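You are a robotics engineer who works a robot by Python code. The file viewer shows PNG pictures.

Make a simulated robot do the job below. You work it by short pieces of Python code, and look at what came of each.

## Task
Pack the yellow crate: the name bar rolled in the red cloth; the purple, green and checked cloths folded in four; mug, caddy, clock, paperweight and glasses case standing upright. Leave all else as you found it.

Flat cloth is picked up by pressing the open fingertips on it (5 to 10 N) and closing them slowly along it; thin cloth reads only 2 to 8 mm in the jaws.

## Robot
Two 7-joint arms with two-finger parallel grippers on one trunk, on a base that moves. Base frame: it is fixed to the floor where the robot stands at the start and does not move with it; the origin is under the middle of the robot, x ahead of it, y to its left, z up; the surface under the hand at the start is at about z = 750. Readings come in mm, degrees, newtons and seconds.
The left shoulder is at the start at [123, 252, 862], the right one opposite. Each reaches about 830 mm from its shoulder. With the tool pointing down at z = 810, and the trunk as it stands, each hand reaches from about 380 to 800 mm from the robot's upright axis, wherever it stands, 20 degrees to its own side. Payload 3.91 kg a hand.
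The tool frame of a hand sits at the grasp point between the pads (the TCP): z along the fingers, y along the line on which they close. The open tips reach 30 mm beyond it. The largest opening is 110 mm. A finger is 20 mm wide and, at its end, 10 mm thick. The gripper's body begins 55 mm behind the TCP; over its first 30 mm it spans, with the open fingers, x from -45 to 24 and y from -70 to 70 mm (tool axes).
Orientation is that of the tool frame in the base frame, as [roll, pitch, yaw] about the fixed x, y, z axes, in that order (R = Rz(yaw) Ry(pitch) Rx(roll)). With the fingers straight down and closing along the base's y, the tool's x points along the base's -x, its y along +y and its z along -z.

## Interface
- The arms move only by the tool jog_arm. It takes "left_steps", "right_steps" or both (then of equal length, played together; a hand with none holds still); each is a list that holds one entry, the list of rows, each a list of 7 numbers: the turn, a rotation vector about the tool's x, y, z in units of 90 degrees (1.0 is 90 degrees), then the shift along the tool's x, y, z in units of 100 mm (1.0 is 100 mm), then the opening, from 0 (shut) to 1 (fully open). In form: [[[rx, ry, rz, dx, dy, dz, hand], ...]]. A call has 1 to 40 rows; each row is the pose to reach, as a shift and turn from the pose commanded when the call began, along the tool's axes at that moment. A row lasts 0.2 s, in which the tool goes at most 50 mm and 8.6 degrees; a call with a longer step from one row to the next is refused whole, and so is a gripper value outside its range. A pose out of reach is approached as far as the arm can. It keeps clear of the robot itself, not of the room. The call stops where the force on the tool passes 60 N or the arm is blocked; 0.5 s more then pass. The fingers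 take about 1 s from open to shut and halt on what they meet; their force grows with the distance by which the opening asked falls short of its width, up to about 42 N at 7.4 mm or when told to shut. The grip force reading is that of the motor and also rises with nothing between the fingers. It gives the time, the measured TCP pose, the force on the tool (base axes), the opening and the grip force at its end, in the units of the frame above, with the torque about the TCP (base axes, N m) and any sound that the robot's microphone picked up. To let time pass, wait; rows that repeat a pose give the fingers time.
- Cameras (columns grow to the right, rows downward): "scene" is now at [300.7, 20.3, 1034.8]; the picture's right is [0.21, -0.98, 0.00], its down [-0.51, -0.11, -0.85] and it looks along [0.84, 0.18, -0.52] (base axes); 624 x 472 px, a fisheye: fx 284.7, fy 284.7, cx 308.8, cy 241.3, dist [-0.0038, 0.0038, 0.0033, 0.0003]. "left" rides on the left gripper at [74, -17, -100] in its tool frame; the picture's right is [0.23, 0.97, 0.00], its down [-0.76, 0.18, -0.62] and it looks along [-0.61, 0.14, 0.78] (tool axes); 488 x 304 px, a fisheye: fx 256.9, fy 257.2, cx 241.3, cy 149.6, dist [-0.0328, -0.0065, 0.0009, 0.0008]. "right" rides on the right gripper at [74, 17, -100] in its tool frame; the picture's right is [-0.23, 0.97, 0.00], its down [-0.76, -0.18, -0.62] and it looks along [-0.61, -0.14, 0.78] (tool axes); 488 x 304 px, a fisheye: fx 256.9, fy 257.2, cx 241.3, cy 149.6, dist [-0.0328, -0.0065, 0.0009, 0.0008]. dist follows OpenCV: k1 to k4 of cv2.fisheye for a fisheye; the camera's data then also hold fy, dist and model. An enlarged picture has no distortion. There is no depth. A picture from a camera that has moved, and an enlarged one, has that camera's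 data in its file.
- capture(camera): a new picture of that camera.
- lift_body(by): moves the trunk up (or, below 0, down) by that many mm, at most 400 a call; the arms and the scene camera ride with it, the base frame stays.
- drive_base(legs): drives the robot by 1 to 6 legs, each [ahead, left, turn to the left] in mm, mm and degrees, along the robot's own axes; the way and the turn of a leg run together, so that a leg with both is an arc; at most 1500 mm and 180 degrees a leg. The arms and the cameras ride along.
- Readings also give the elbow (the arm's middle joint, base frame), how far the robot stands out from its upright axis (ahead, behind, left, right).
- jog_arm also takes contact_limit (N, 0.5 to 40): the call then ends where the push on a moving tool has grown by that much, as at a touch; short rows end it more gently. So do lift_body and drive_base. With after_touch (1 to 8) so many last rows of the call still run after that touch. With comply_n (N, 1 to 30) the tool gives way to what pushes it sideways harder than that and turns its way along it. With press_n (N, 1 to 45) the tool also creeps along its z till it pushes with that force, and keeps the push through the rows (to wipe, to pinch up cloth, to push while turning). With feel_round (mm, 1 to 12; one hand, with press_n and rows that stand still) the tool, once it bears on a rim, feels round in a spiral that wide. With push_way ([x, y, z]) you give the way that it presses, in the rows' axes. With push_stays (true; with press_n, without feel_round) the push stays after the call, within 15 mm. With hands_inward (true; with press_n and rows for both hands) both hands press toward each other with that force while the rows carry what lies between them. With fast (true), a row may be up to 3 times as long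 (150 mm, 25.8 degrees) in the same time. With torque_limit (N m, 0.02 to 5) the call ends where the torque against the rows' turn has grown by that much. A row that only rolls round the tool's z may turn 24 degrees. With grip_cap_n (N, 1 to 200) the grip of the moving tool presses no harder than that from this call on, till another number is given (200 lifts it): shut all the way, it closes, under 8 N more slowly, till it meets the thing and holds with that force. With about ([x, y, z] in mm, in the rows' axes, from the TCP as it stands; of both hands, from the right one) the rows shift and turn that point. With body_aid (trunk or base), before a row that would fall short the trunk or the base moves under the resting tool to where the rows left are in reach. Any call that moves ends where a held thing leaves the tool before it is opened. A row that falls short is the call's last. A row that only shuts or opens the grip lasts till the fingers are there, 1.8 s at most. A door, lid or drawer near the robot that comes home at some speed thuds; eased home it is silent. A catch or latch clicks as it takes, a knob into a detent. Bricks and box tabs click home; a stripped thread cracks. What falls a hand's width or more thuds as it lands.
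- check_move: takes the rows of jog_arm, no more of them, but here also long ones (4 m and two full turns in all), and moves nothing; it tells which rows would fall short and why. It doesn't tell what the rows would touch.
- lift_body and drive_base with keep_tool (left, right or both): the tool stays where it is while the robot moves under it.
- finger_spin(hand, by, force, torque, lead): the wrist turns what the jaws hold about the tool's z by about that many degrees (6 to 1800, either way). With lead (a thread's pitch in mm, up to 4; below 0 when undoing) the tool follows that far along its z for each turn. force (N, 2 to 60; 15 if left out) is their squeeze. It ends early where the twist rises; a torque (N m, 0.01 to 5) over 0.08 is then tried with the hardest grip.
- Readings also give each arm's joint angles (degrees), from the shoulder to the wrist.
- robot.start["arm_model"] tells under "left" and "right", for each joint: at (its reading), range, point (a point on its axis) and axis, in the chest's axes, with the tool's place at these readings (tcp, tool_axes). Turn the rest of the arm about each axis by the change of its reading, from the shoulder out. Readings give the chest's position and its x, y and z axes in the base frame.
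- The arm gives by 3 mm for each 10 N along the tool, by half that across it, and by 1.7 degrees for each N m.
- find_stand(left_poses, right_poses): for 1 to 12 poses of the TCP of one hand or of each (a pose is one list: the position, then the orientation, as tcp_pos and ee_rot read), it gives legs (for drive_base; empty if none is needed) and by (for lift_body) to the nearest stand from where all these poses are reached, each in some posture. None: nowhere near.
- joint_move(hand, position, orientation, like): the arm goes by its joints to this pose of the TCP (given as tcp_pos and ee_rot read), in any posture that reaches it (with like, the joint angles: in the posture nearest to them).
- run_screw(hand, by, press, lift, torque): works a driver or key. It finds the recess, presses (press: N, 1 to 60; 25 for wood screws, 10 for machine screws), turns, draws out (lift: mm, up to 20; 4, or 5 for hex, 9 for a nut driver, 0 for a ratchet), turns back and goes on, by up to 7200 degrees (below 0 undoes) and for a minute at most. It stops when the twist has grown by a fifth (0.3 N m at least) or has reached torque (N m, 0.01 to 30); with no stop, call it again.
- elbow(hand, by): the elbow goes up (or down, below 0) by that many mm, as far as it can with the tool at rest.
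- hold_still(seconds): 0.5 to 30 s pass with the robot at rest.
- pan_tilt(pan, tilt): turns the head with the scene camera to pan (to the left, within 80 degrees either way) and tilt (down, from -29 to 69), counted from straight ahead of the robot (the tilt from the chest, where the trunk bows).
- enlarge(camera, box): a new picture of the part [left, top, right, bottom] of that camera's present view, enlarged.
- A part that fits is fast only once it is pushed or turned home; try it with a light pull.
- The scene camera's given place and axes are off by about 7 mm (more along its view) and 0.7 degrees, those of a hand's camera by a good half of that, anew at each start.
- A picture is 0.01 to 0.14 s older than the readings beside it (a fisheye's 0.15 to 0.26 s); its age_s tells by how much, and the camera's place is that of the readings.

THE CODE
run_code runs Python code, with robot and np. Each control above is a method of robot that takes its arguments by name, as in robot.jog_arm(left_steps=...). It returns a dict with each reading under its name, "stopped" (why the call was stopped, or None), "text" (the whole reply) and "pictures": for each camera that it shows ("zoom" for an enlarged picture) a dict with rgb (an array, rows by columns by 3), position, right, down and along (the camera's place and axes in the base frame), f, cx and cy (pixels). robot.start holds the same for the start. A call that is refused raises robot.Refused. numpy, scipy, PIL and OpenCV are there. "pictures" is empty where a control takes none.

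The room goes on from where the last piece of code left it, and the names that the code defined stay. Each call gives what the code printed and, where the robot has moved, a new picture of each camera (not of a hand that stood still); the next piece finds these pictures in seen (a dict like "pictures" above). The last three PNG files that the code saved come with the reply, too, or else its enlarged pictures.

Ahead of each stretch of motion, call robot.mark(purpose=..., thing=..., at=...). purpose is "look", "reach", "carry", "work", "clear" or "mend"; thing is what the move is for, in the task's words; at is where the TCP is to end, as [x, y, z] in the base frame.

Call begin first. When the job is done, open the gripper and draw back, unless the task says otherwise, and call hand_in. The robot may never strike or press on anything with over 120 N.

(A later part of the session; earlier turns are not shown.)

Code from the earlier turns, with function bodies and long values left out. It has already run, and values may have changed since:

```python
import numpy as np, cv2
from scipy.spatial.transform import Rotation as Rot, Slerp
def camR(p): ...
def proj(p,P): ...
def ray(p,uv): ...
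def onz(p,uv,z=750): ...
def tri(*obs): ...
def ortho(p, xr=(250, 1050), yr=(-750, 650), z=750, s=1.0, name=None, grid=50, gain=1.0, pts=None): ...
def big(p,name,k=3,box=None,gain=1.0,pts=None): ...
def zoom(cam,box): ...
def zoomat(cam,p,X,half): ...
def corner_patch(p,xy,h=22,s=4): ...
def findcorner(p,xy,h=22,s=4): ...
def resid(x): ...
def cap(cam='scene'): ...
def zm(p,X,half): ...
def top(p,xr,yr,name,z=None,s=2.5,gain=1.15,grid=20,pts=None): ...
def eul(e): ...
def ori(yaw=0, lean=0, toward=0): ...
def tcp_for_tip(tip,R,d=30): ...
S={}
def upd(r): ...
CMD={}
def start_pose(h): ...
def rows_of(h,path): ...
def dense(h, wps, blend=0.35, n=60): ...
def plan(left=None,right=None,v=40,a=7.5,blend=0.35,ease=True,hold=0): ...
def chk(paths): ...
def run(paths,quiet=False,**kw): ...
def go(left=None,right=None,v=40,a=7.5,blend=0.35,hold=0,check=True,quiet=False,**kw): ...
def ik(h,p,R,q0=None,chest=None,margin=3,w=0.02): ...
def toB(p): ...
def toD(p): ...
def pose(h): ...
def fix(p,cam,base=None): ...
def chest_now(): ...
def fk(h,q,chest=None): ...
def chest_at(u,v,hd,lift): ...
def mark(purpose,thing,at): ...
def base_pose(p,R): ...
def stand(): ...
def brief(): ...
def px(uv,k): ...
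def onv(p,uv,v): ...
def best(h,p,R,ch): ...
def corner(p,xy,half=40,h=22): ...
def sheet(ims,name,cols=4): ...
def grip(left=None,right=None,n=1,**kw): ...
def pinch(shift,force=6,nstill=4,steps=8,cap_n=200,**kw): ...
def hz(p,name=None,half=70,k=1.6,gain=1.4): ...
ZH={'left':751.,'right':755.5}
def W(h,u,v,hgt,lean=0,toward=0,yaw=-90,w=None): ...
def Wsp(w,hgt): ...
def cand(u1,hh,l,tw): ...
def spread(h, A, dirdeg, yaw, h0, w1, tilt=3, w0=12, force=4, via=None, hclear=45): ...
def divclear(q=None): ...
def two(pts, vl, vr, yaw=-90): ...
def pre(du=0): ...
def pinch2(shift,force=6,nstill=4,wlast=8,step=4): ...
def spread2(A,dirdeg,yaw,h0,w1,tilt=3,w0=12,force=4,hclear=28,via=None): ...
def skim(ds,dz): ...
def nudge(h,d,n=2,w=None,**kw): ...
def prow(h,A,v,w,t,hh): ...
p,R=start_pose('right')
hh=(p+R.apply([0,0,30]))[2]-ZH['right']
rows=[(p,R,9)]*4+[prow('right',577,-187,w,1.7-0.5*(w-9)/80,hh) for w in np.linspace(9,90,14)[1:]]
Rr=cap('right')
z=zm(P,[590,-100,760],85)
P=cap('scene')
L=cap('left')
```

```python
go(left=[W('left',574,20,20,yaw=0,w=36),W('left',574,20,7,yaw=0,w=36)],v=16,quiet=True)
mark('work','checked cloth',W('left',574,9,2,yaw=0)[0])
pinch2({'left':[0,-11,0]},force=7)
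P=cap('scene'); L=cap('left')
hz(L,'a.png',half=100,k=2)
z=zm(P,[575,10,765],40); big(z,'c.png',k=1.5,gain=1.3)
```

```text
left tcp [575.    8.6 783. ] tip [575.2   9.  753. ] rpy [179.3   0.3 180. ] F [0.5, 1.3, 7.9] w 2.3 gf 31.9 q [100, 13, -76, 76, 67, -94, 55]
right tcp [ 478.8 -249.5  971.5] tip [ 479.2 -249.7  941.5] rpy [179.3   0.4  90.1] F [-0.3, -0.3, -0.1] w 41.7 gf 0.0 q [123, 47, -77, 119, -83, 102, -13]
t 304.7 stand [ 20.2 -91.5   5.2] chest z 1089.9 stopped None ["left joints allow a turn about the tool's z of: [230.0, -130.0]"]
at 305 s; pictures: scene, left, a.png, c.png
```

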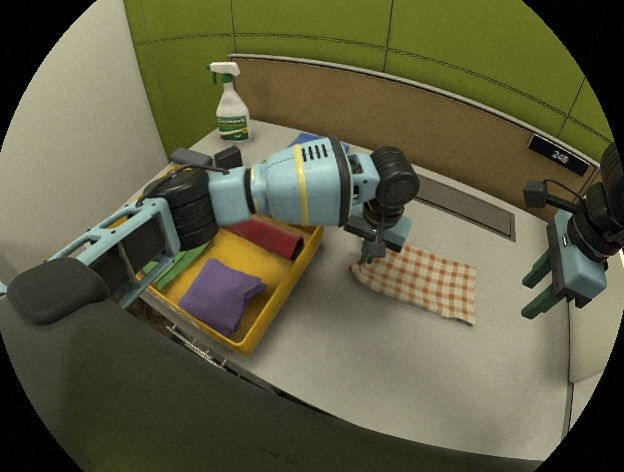

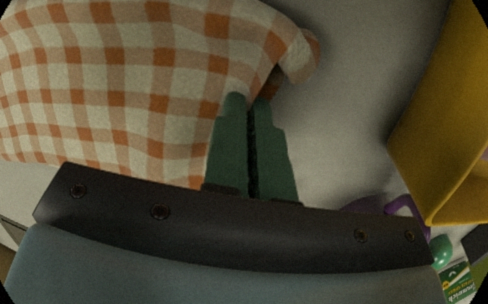

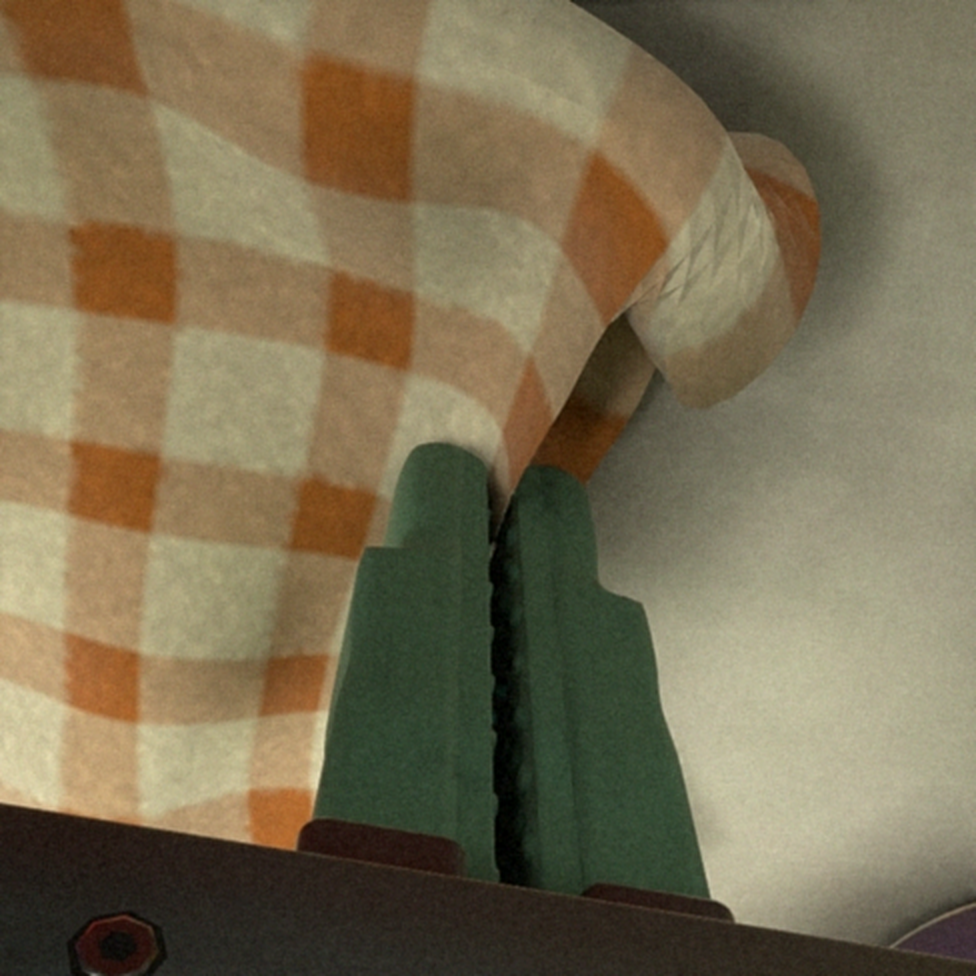

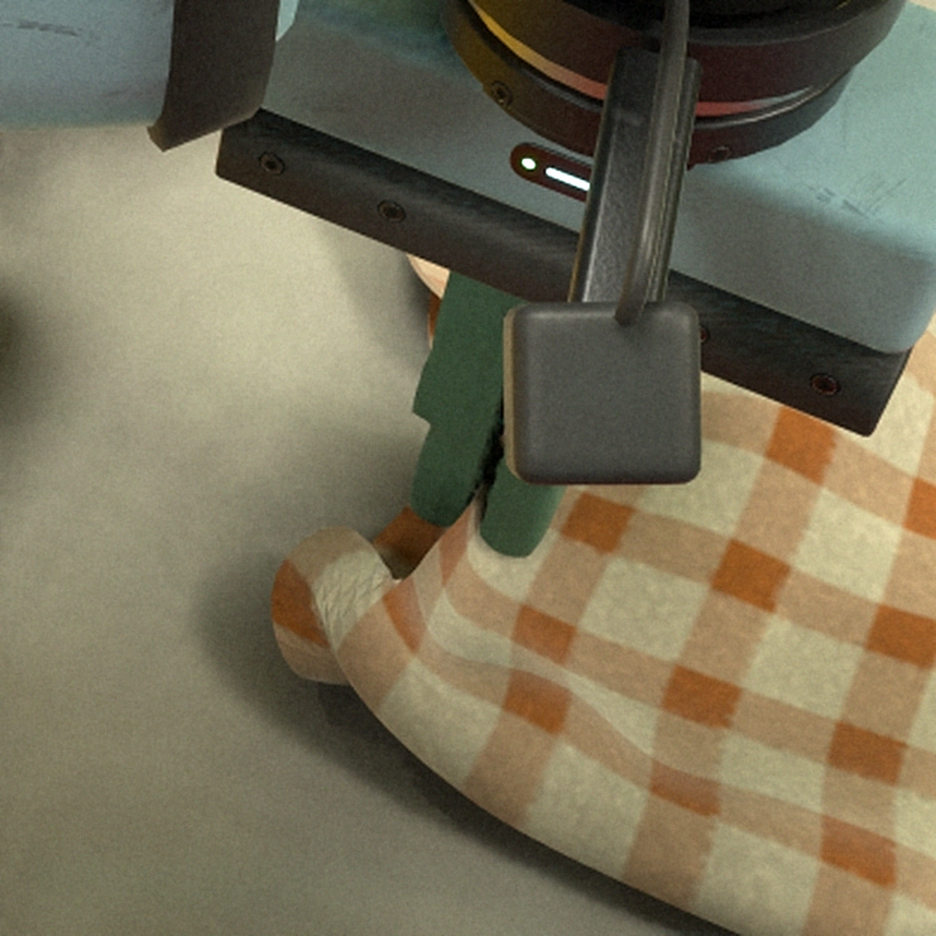

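```python
mark('carry','checked cloth',W('left',560,10,75,yaw=0)[0])
go(left=[W('left',572,4,35,yaw=0),W('left',560,6,75,yaw=0)],v=18)
P=cap('scene'); L=cap('left')
hz(L,'a.png',half=110,k=2)
z=zm(P,[570,-20,790],60); big(z,'c.png',k=2,gain=1.3)
```

```text
left tcp [560.1   6.9 852.4] tip [560.    6.7 822.4] rpy [-179.7   -0.3  180. ] F [-0.1, 0.1, 0.2] w 2.3 gf 31.6 q [104, 15, -72, 84, 72, -101, 59]
right tcp [ 479.2 -249.6  971.3] tip [ 479.6 -249.8  941.3] rpy [179.3   0.4  90.1] F [-0.2, 0.0, -0.1] w 41.7 gf 0.0 q [123, 47, -77, 119, -83, 102, -13]
t 306.3 stand [ 20.2 -91.5   5.2] chest z 1089.8 stopped None ["left joints allow a turn about the tool's z of: [230.0, -120.0]"]
at 306 s; pictures: scene, left, a.png, c.png
```

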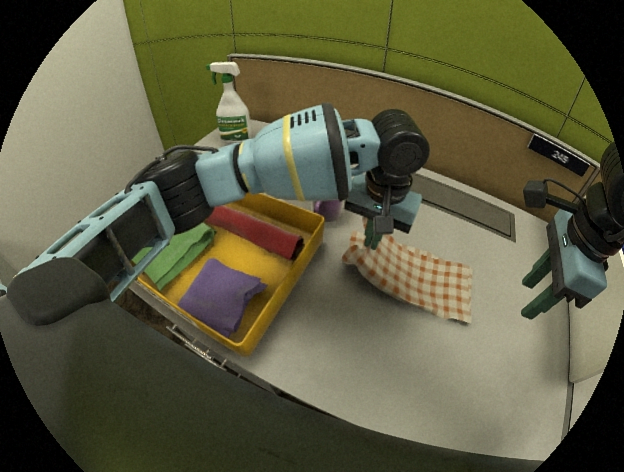

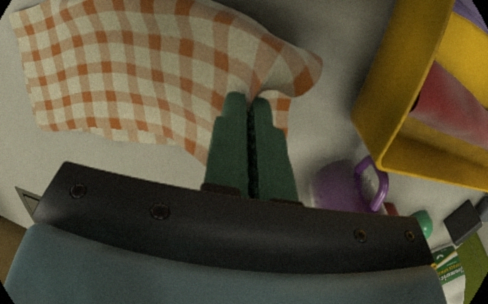

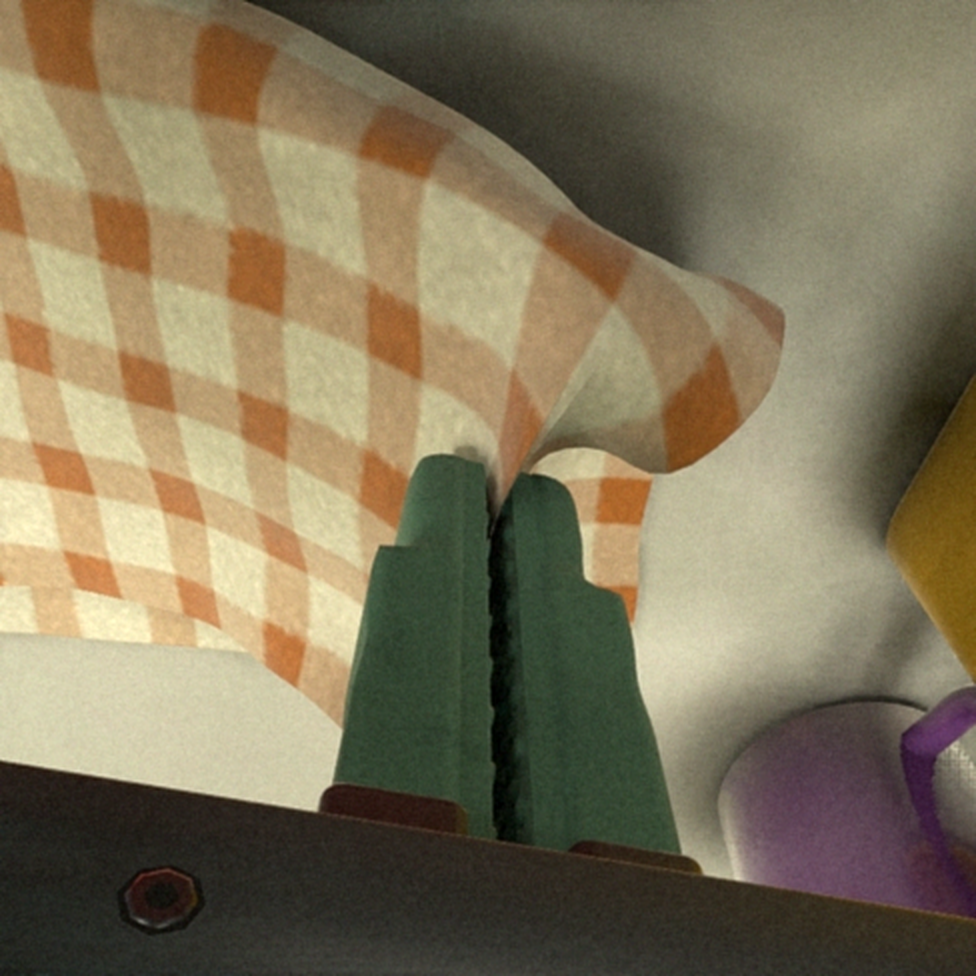

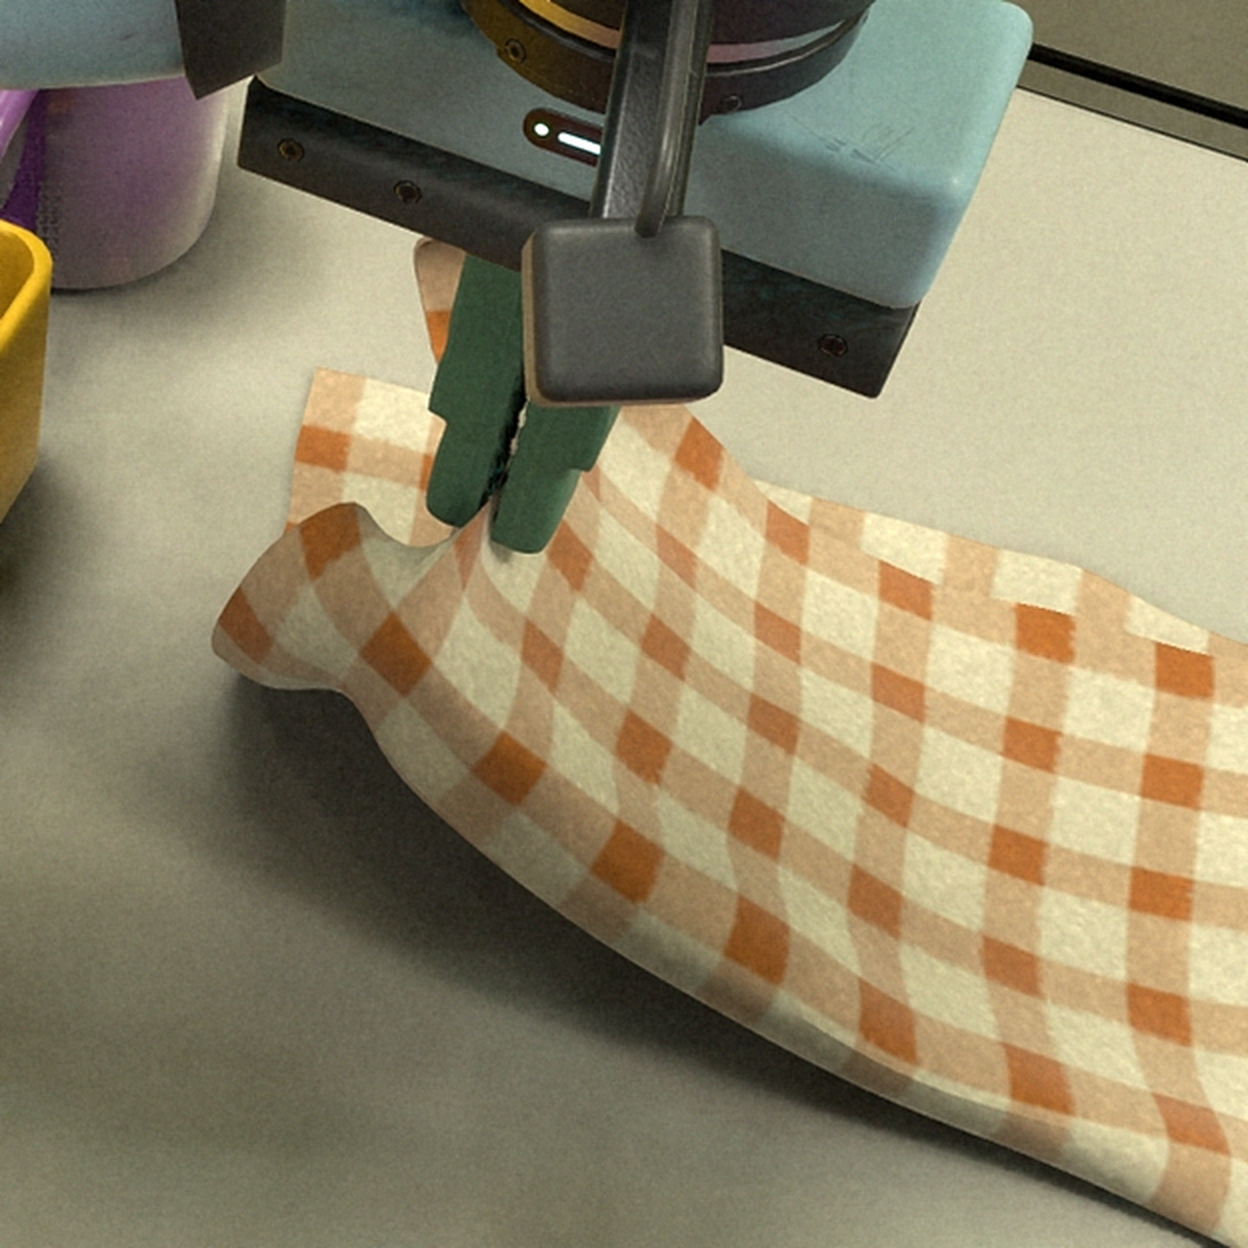

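```python
mark('mend','checked cloth',W('left',577,14,40,yaw=0)[0])
go(left=[W('left',574,8,38,yaw=0),W('left',579,12,10,yaw=0)],v=16,quiet=True)
go(left=[W('left',579,15,10,yaw=0,w=14),W('left',579,20,14,yaw=0,w=34),W('left',576,18,40,yaw=0,w=48)],v=12)
P=cap('scene'); L=cap('left')
top(L,(470,690),(-110,110),'a.png',z=754,s=4,grid=10)
top(P,(470,700),(-280,80),'b.png',z=756,s=3,grid=20)
z=zm(P,[575,0,765],45); big(z,'c.png',k=1.7,gain=1.3)
```

```text
left tcp [575.7  18.8 817.2] tip [575.5  18.6 787.2] rpy [-179.7   -0.3  180. ] F [0.0, 0.1, 0.5] w 48.8 gf 0.1 q [102, 15, -74, 79, 70, -97, 55]
right tcp [ 479.2 -249.6  971.3] tip [ 479.6 -249.8  941.3] rpy [179.3   0.4  90.1] F [-0.4, 0.0, -0.2] w 41.7 gf 0.1 q [123, 47, -77, 119, -83, 102, -13]
t 309.5 stand [ 20.2 -91.5   5.2] chest z 1089.0 stopped None ["left joints allow a turn about the tool's z of: [230.0, -130.0]"]
at 310 s; pictures: scene, left, a.png, b.png, c.png
```

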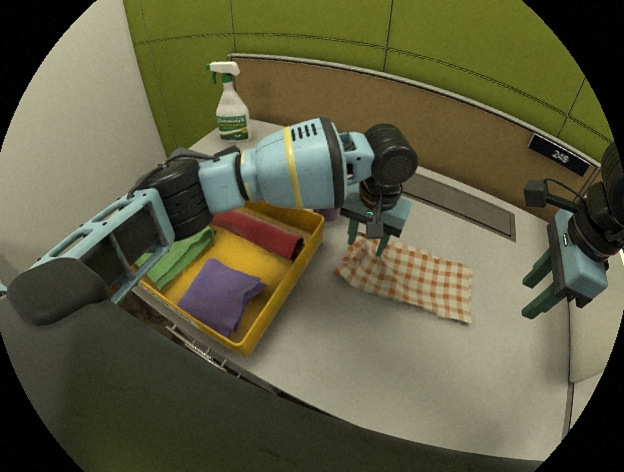

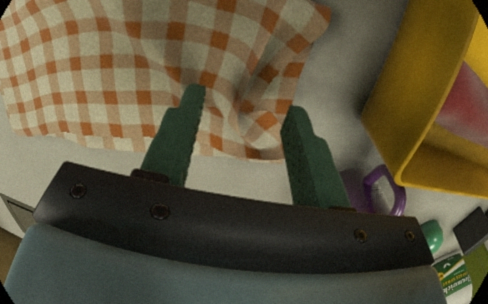

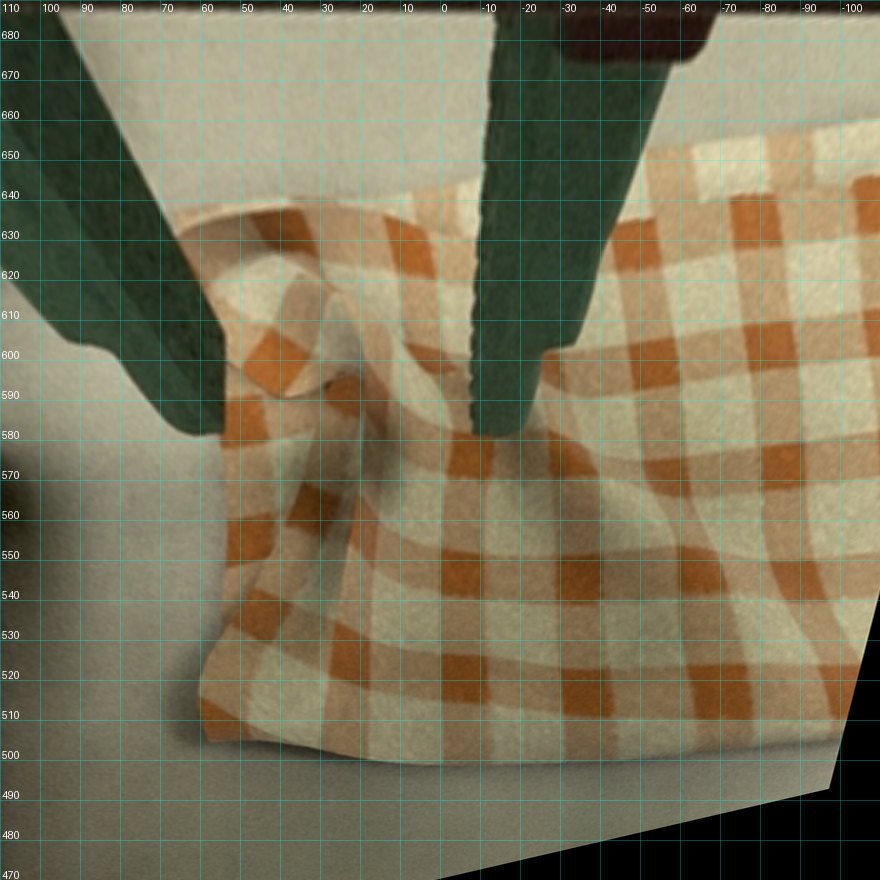

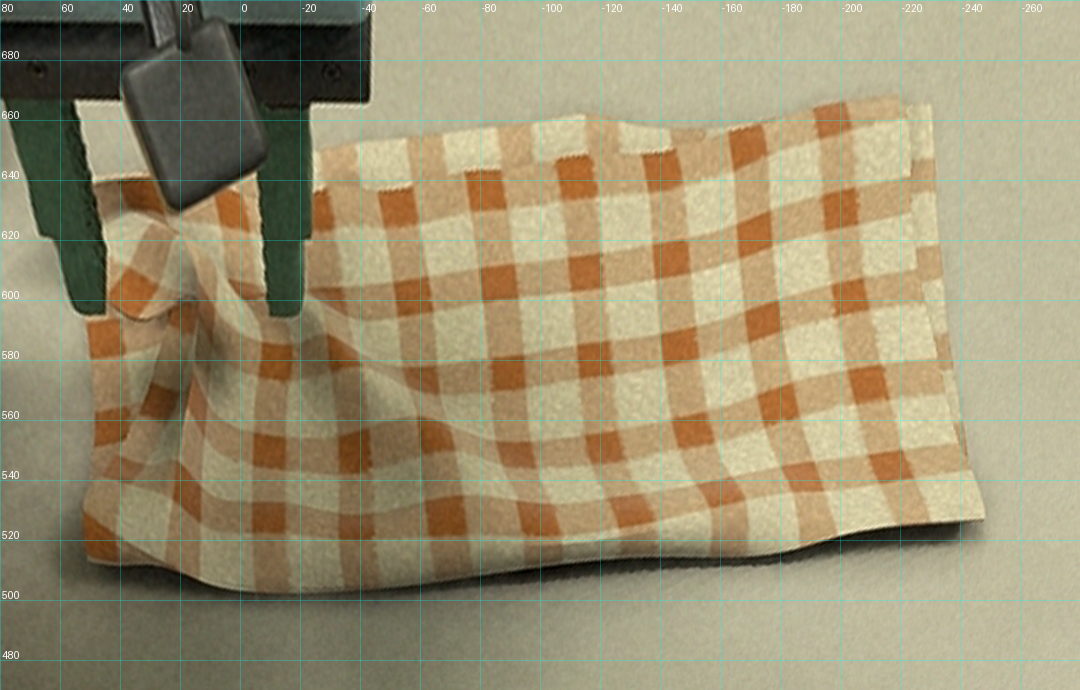

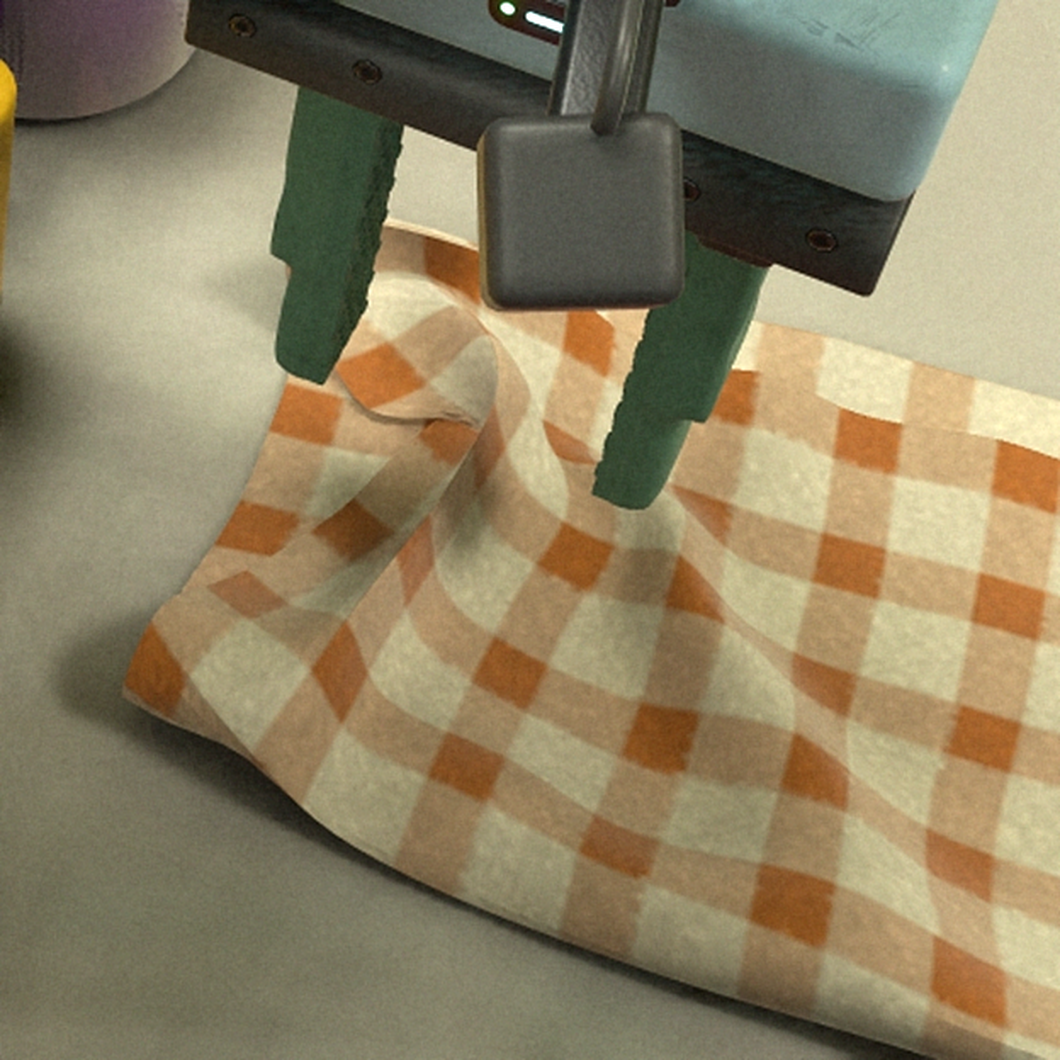

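```python
mark('mend','checked cloth',W('left',568,8,2,yaw=0)[0])
go(left=[W('left',568,19.5,24,0.7,90,yaw=0,w=48),W('left',568,19.5,7,0.7,90,yaw=0,w=48)],v=14,quiet=True)
t0=S['left_torque']
run({'left':[(*start_pose('left'),48)]*5},press_n=8); print(t0,S['left_torque'])
P=cap('scene'); L=cap('left')
hz(L,'a.png',half=100,k=2)
z=zm(P,[570,15,765],35); big(z,'c.png',k=1.5,gain=1.3)
```

```text
left tcp [567.5  19.9 782.3] tip [567.6  19.3 752.3] rpy [-178.9    0.1  180. ] F [-0.3, -1.4, 8.3] w 45.6 gf 0.0 q [98, 16, -74, 80, 67, -94, 55]
right tcp [ 478.7 -249.7  971.4] tip [ 479.1 -249.9  941.4] rpy [179.3   0.4  90.1] F [-0.2, 0.0, -0.1] w 41.7 gf 0.1 q [123, 47, -77, 119, -83, 102, -13]
t 312.7 stand [ 20.2 -91.5   5.2] chest z 1089.0 stopped None ["left joints allow a turn about the tool's z of: [230.0, -130.0]"]
[0.01, 0.0, 0.0] [0.16, -0.02, 0.0]
at 313 s; pictures: scene, left, a.png, c.png
```

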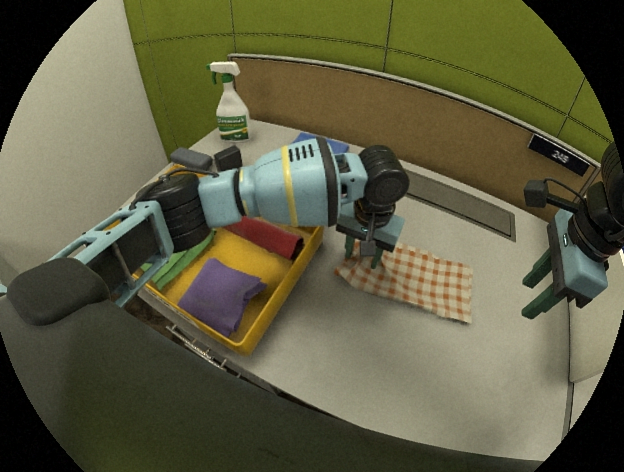

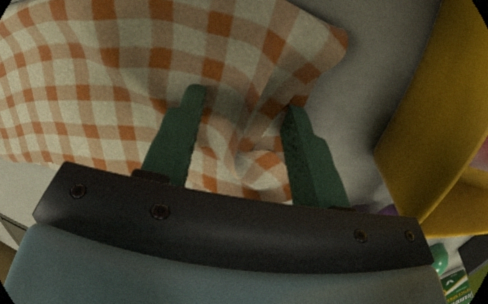

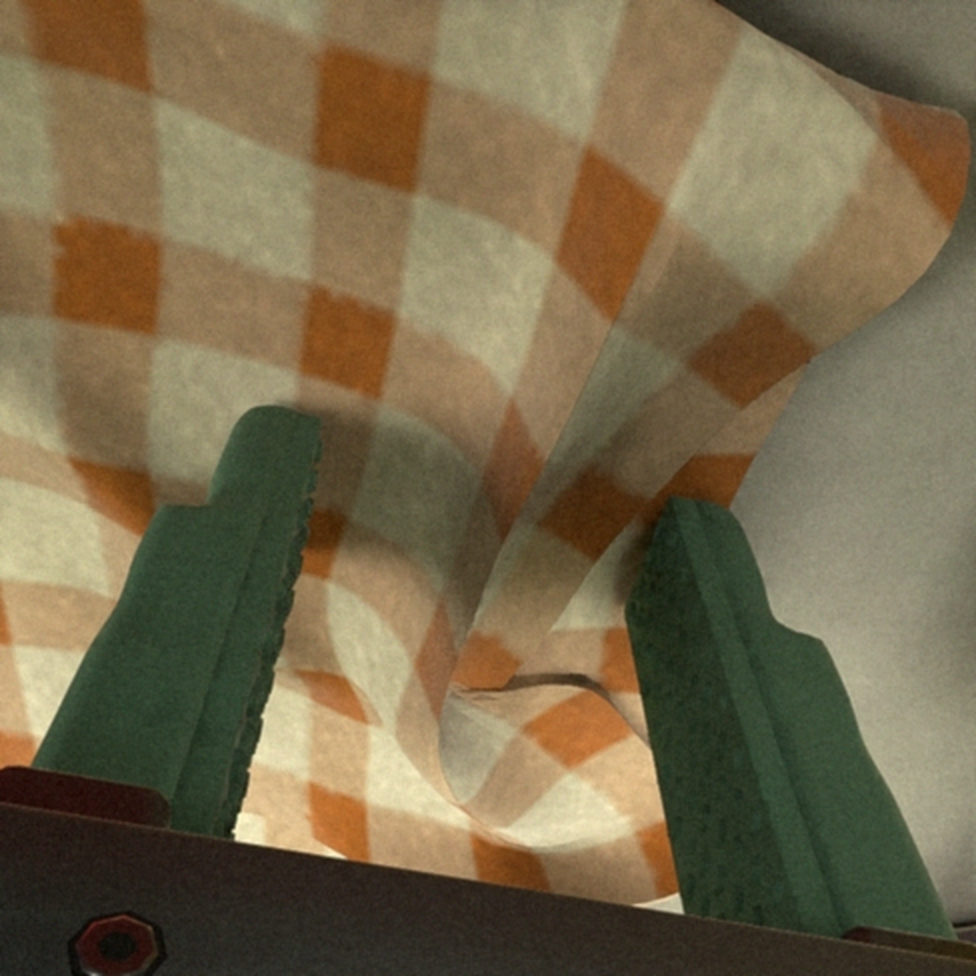

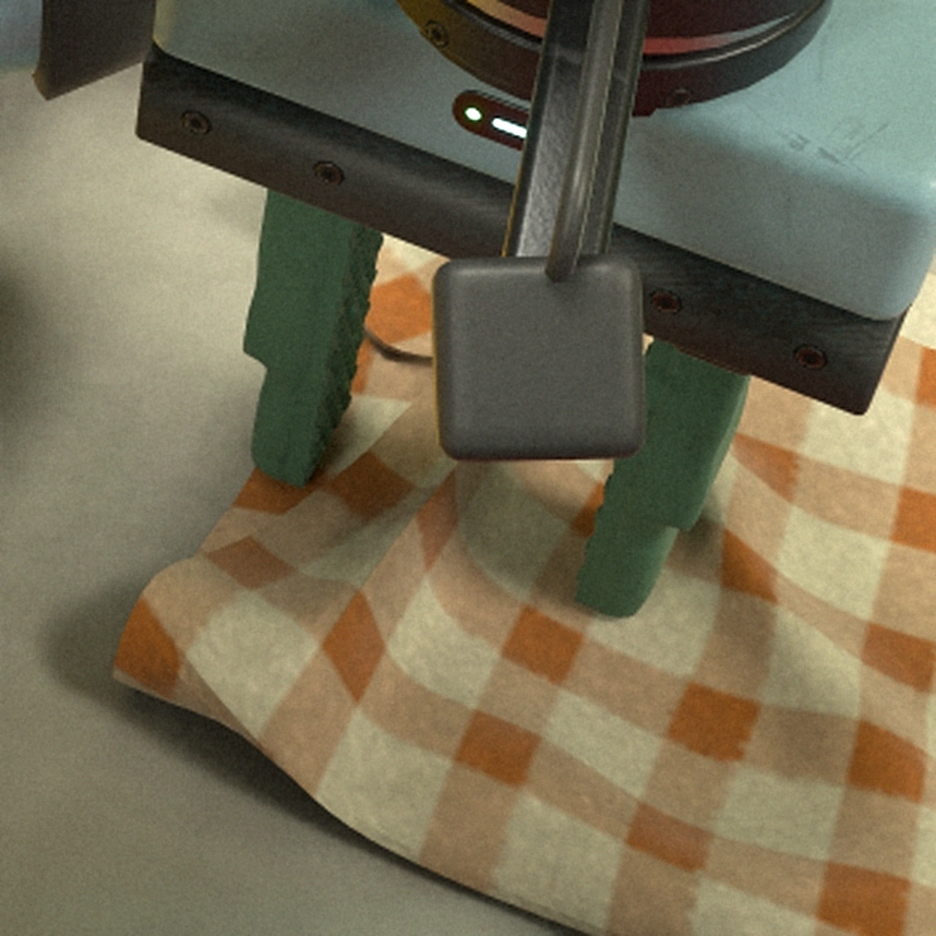

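```python
p,R=pose('left'); R2=Rot.from_euler('x',0.5,degrees=True)*R
rows=[(p,R2,46)]*2
ws=np.linspace(46,9,11)[1:]
rows+=[(p+[0,-10*(i+1)/len(ws),0],R2,w) for i,w in enumerate(ws)]+[(p+[0,-10,0],R2,0)]*2
run({'left':rows},press_n=8,grip_cap_n=200); print(S['left_torque'])
P=cap('scene'); L=cap('left')
hz(L,'a.png',half=100,k=2)
z=zm(P,[570,15,765],40); big(z,'c.png',k=1.5,gain=1.3)
```

```text
left tcp [567.9  10.5 782.3] tip [567.9  10.1 752.3] rpy [-179.4    0.1 -179.9] F [0.1, 1.1, 8.7] w 3.1 gf 26.2 q [98, 14, -74, 79, 67, -94, 56]
right tcp [ 478.8 -249.5  971.5] tip [ 479.2 -249.7  941.5] rpy [179.3   0.4  90.1] F [-0.2, -0.1, -0.2] w 41.7 gf 0.1 q [123, 47, -77, 119, -83, 102, -13]
t 315.8 stand [ 20.2 -91.5   5.2] chest z 1089.0 stopped None ["left joints allow a turn about the tool's z of: [230.0, -130.0]"]
[0.0, -0.02, 0.0]
at 316 s; pictures: scene, left, a.png, c.png
```

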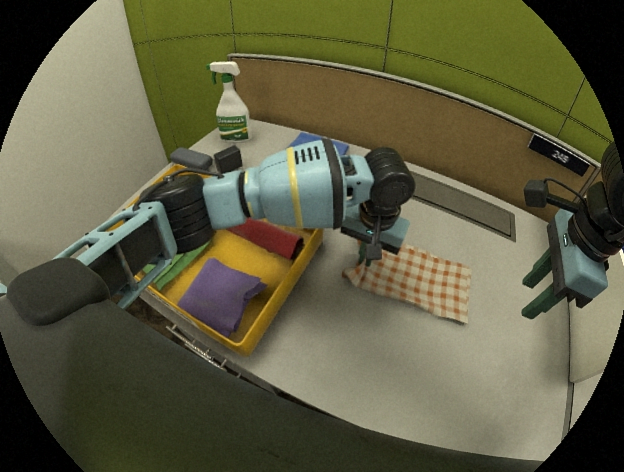

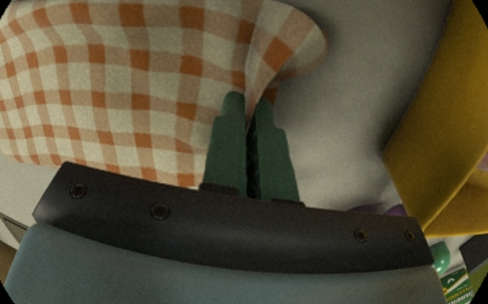

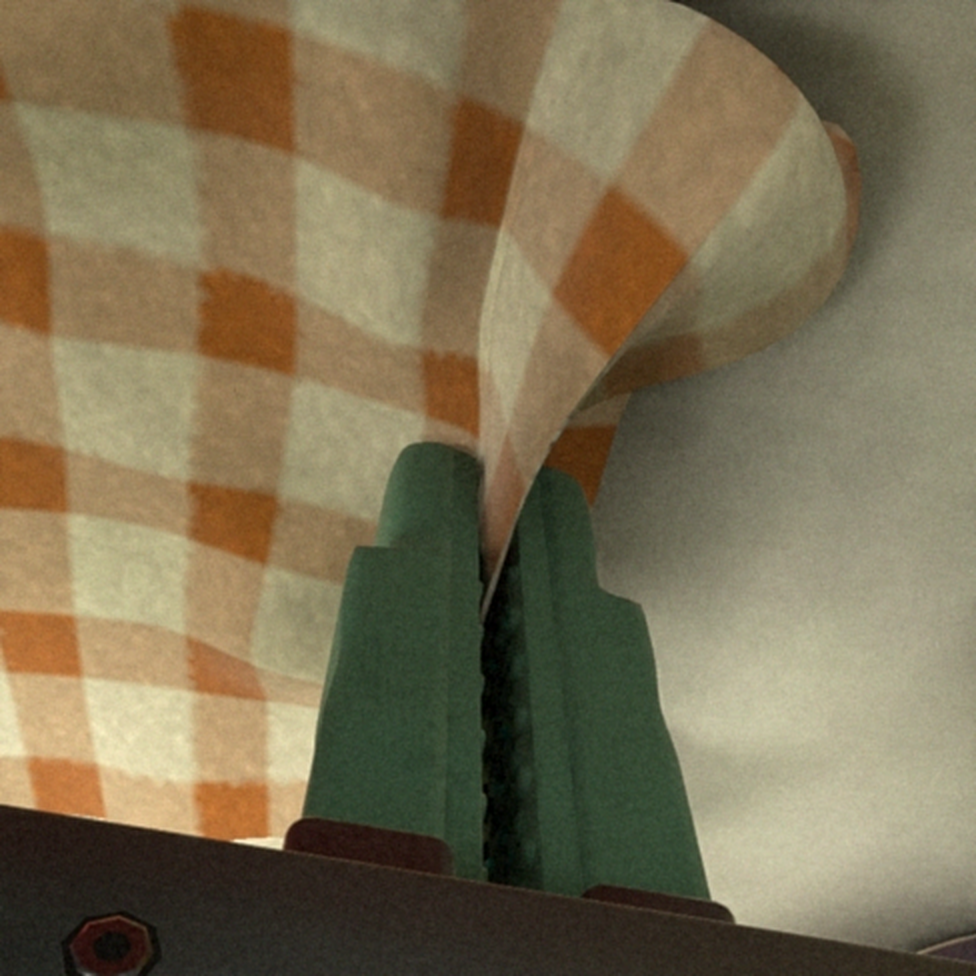

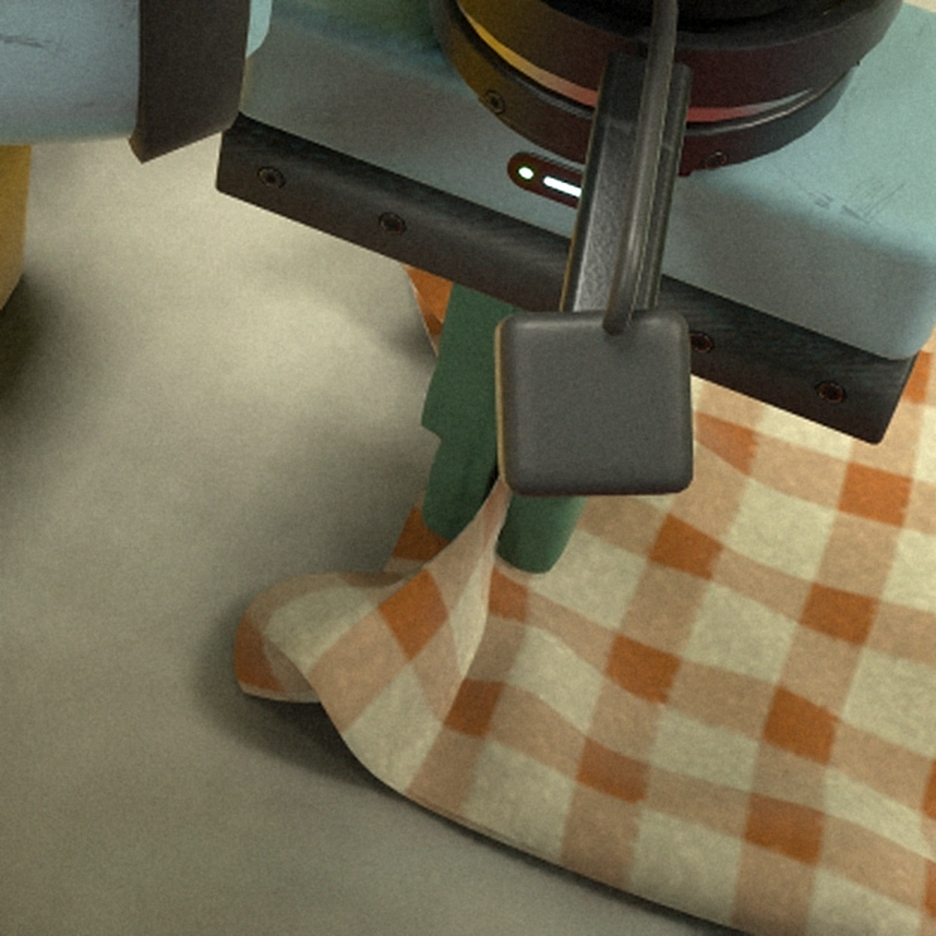

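```python
mark('carry','checked cloth',W('left',564,4,70,yaw=0)[0])
go(left=[W('left',568,6,32,yaw=0),W('left',565,0,70,yaw=0)],v=18)
P=cap('scene'); L=cap('left')
hz(L,'a.png',half=110,k=2)
z=zm(P,[570,-20,790],60); big(z,'c.png',k=2,gain=1.3)
```

```text
left tcp [565.3  -0.2 847.3] tip [565.1  -0.3 817.3] rpy [-179.8   -0.3 -179.9] F [-0.2, 0.0, 0.4] w 3.1 gf 26.5 q [103, 13, -71, 81, 70, -101, 58]
right tcp [ 479.2 -249.6  971.3] tip [ 479.6 -249.8  941.3] rpy [179.3   0.4  90.1] F [-0.3, -0.1, -0.1] w 41.7 gf 0.1 q [123, 47, -77, 119, -83, 102, -13]
t 317.5 stand [ 20.2 -91.5   5.2] chest z 1089.0 stopped None ["left joints allow a turn about the tool's z of: [230.0, -120.0]"]
at 318 s; pictures: scene, left, a.png, c.png
```

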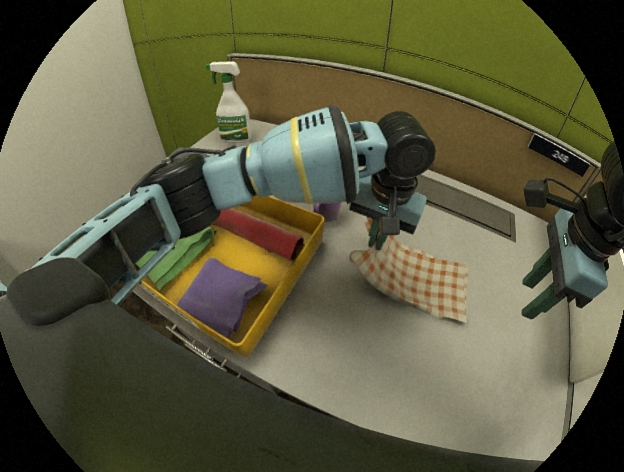

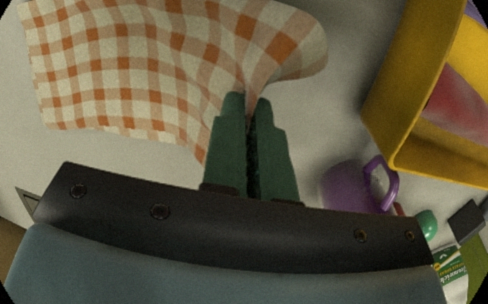

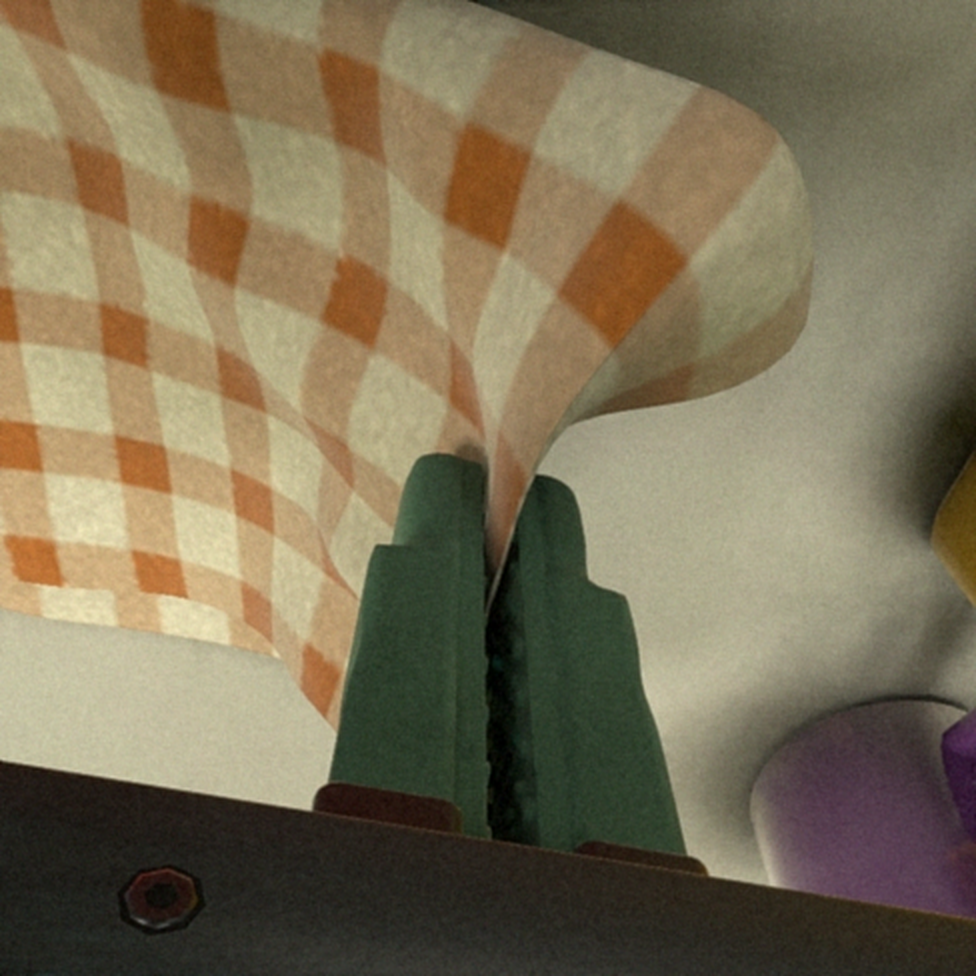

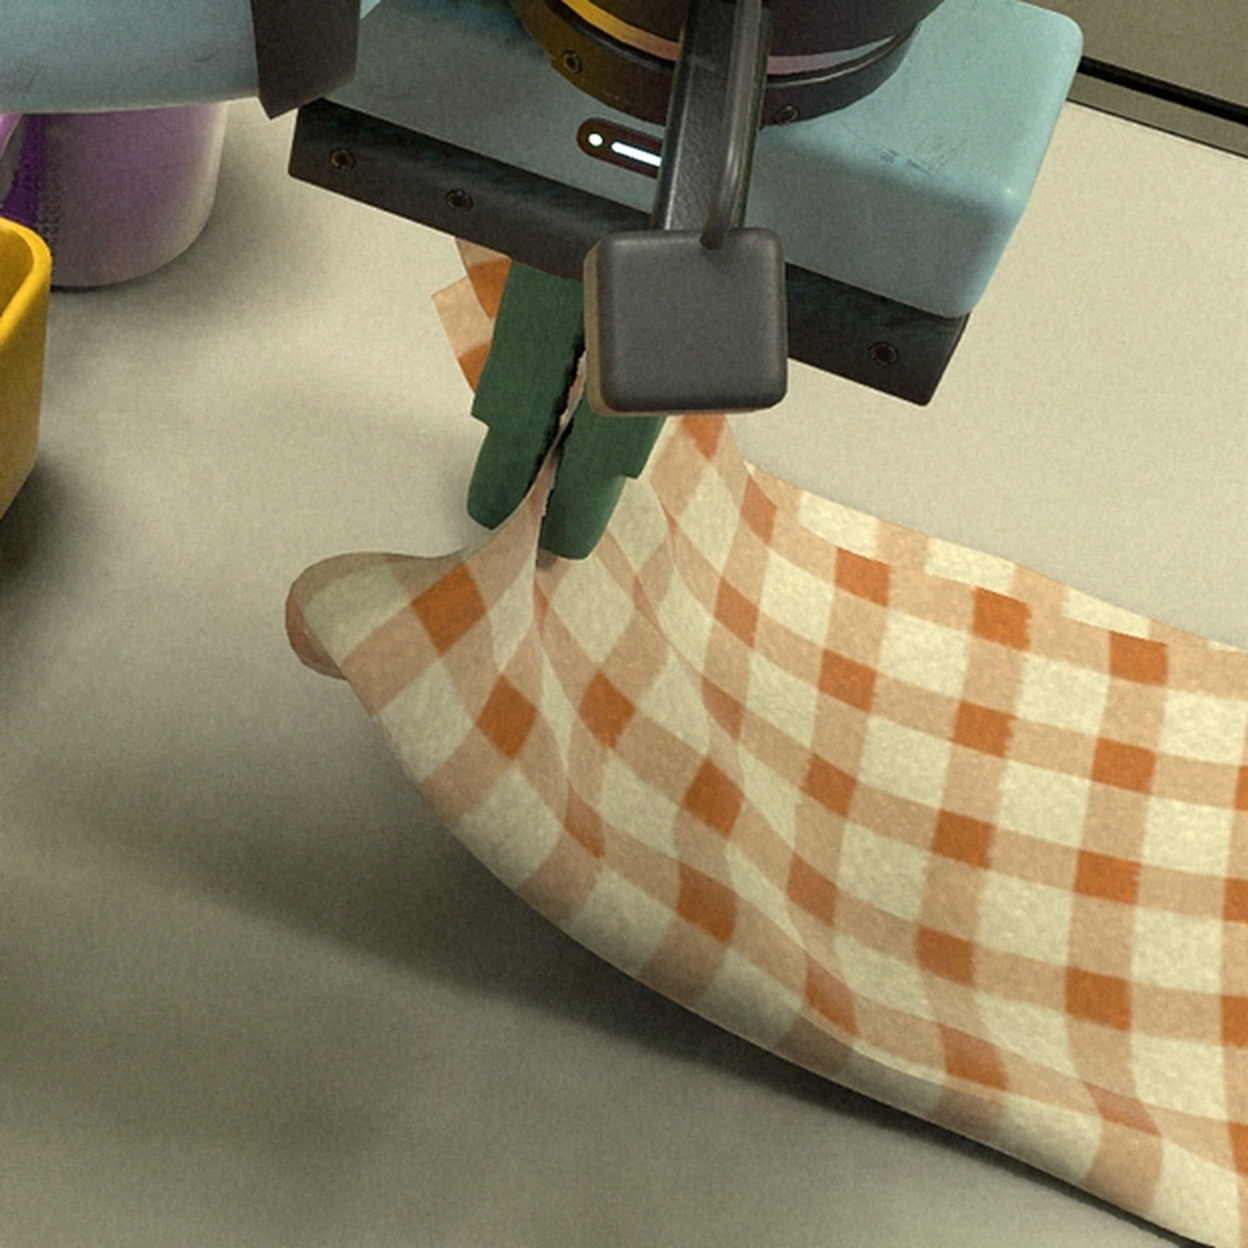

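```python
mark('carry','checked cloth',W('left',397,335,292,yaw=0)[0])
wp=[W('left',545,-25,170,2,180,yaw=0),W('left',500,-10,290,8,180,yaw=0),W('left',460,70,335,10,180,yaw=0),W('left',420,230,335,10,180,yaw=0),W('left',397,335,296,4,180,yaw=0)]
print(chk(plan(left=wp,v=32)))
```

```text
every row is in reach
at 318 s; pictures: scene
```

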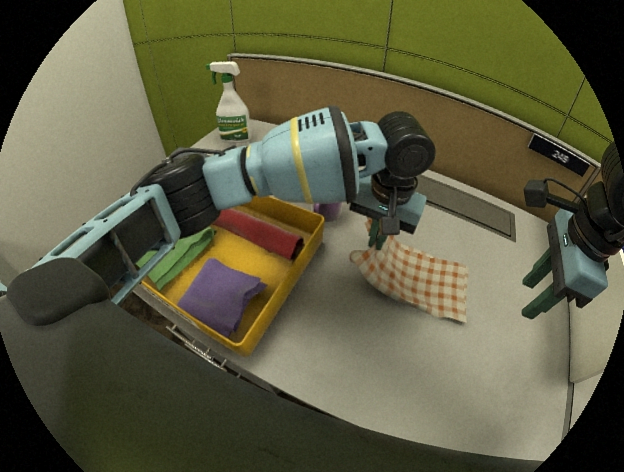

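```python
go(left=wp,v=30)
P=cap('scene'); L=cap('left')
z=zm(P,[397,335,880],120); big(z,'c.png',k=2,gain=1.3)
big(L,'a.png',k=2.5)
```

```text
left tcp [ 395.8  334.5 1073.8] tip [ 397.8  334.5 1043.9] rpy [179.9   3.9 179.7] F [-0.2, -0.1, 0.6] w 3.1 gf 26.2 q [138, 74, -75, 114, 106, -113, 39]
right tcp [ 479.2 -249.4  971.3] tip [ 479.6 -249.6  941.3] rpy [179.3   0.4  90.1] F [-0.4, -0.1, -0.2] w 41.7 gf 0.0 q [123, 47, -77, 119, -82, 102, -13]
t 322.4 stand [ 20.2 -91.5   5.2] chest z 1088.5 stopped None ["left joints allow a turn about the tool's z of: [210.0, -130.0]"]
at 323 s; pictures: scene, left, c.png, a.png
```

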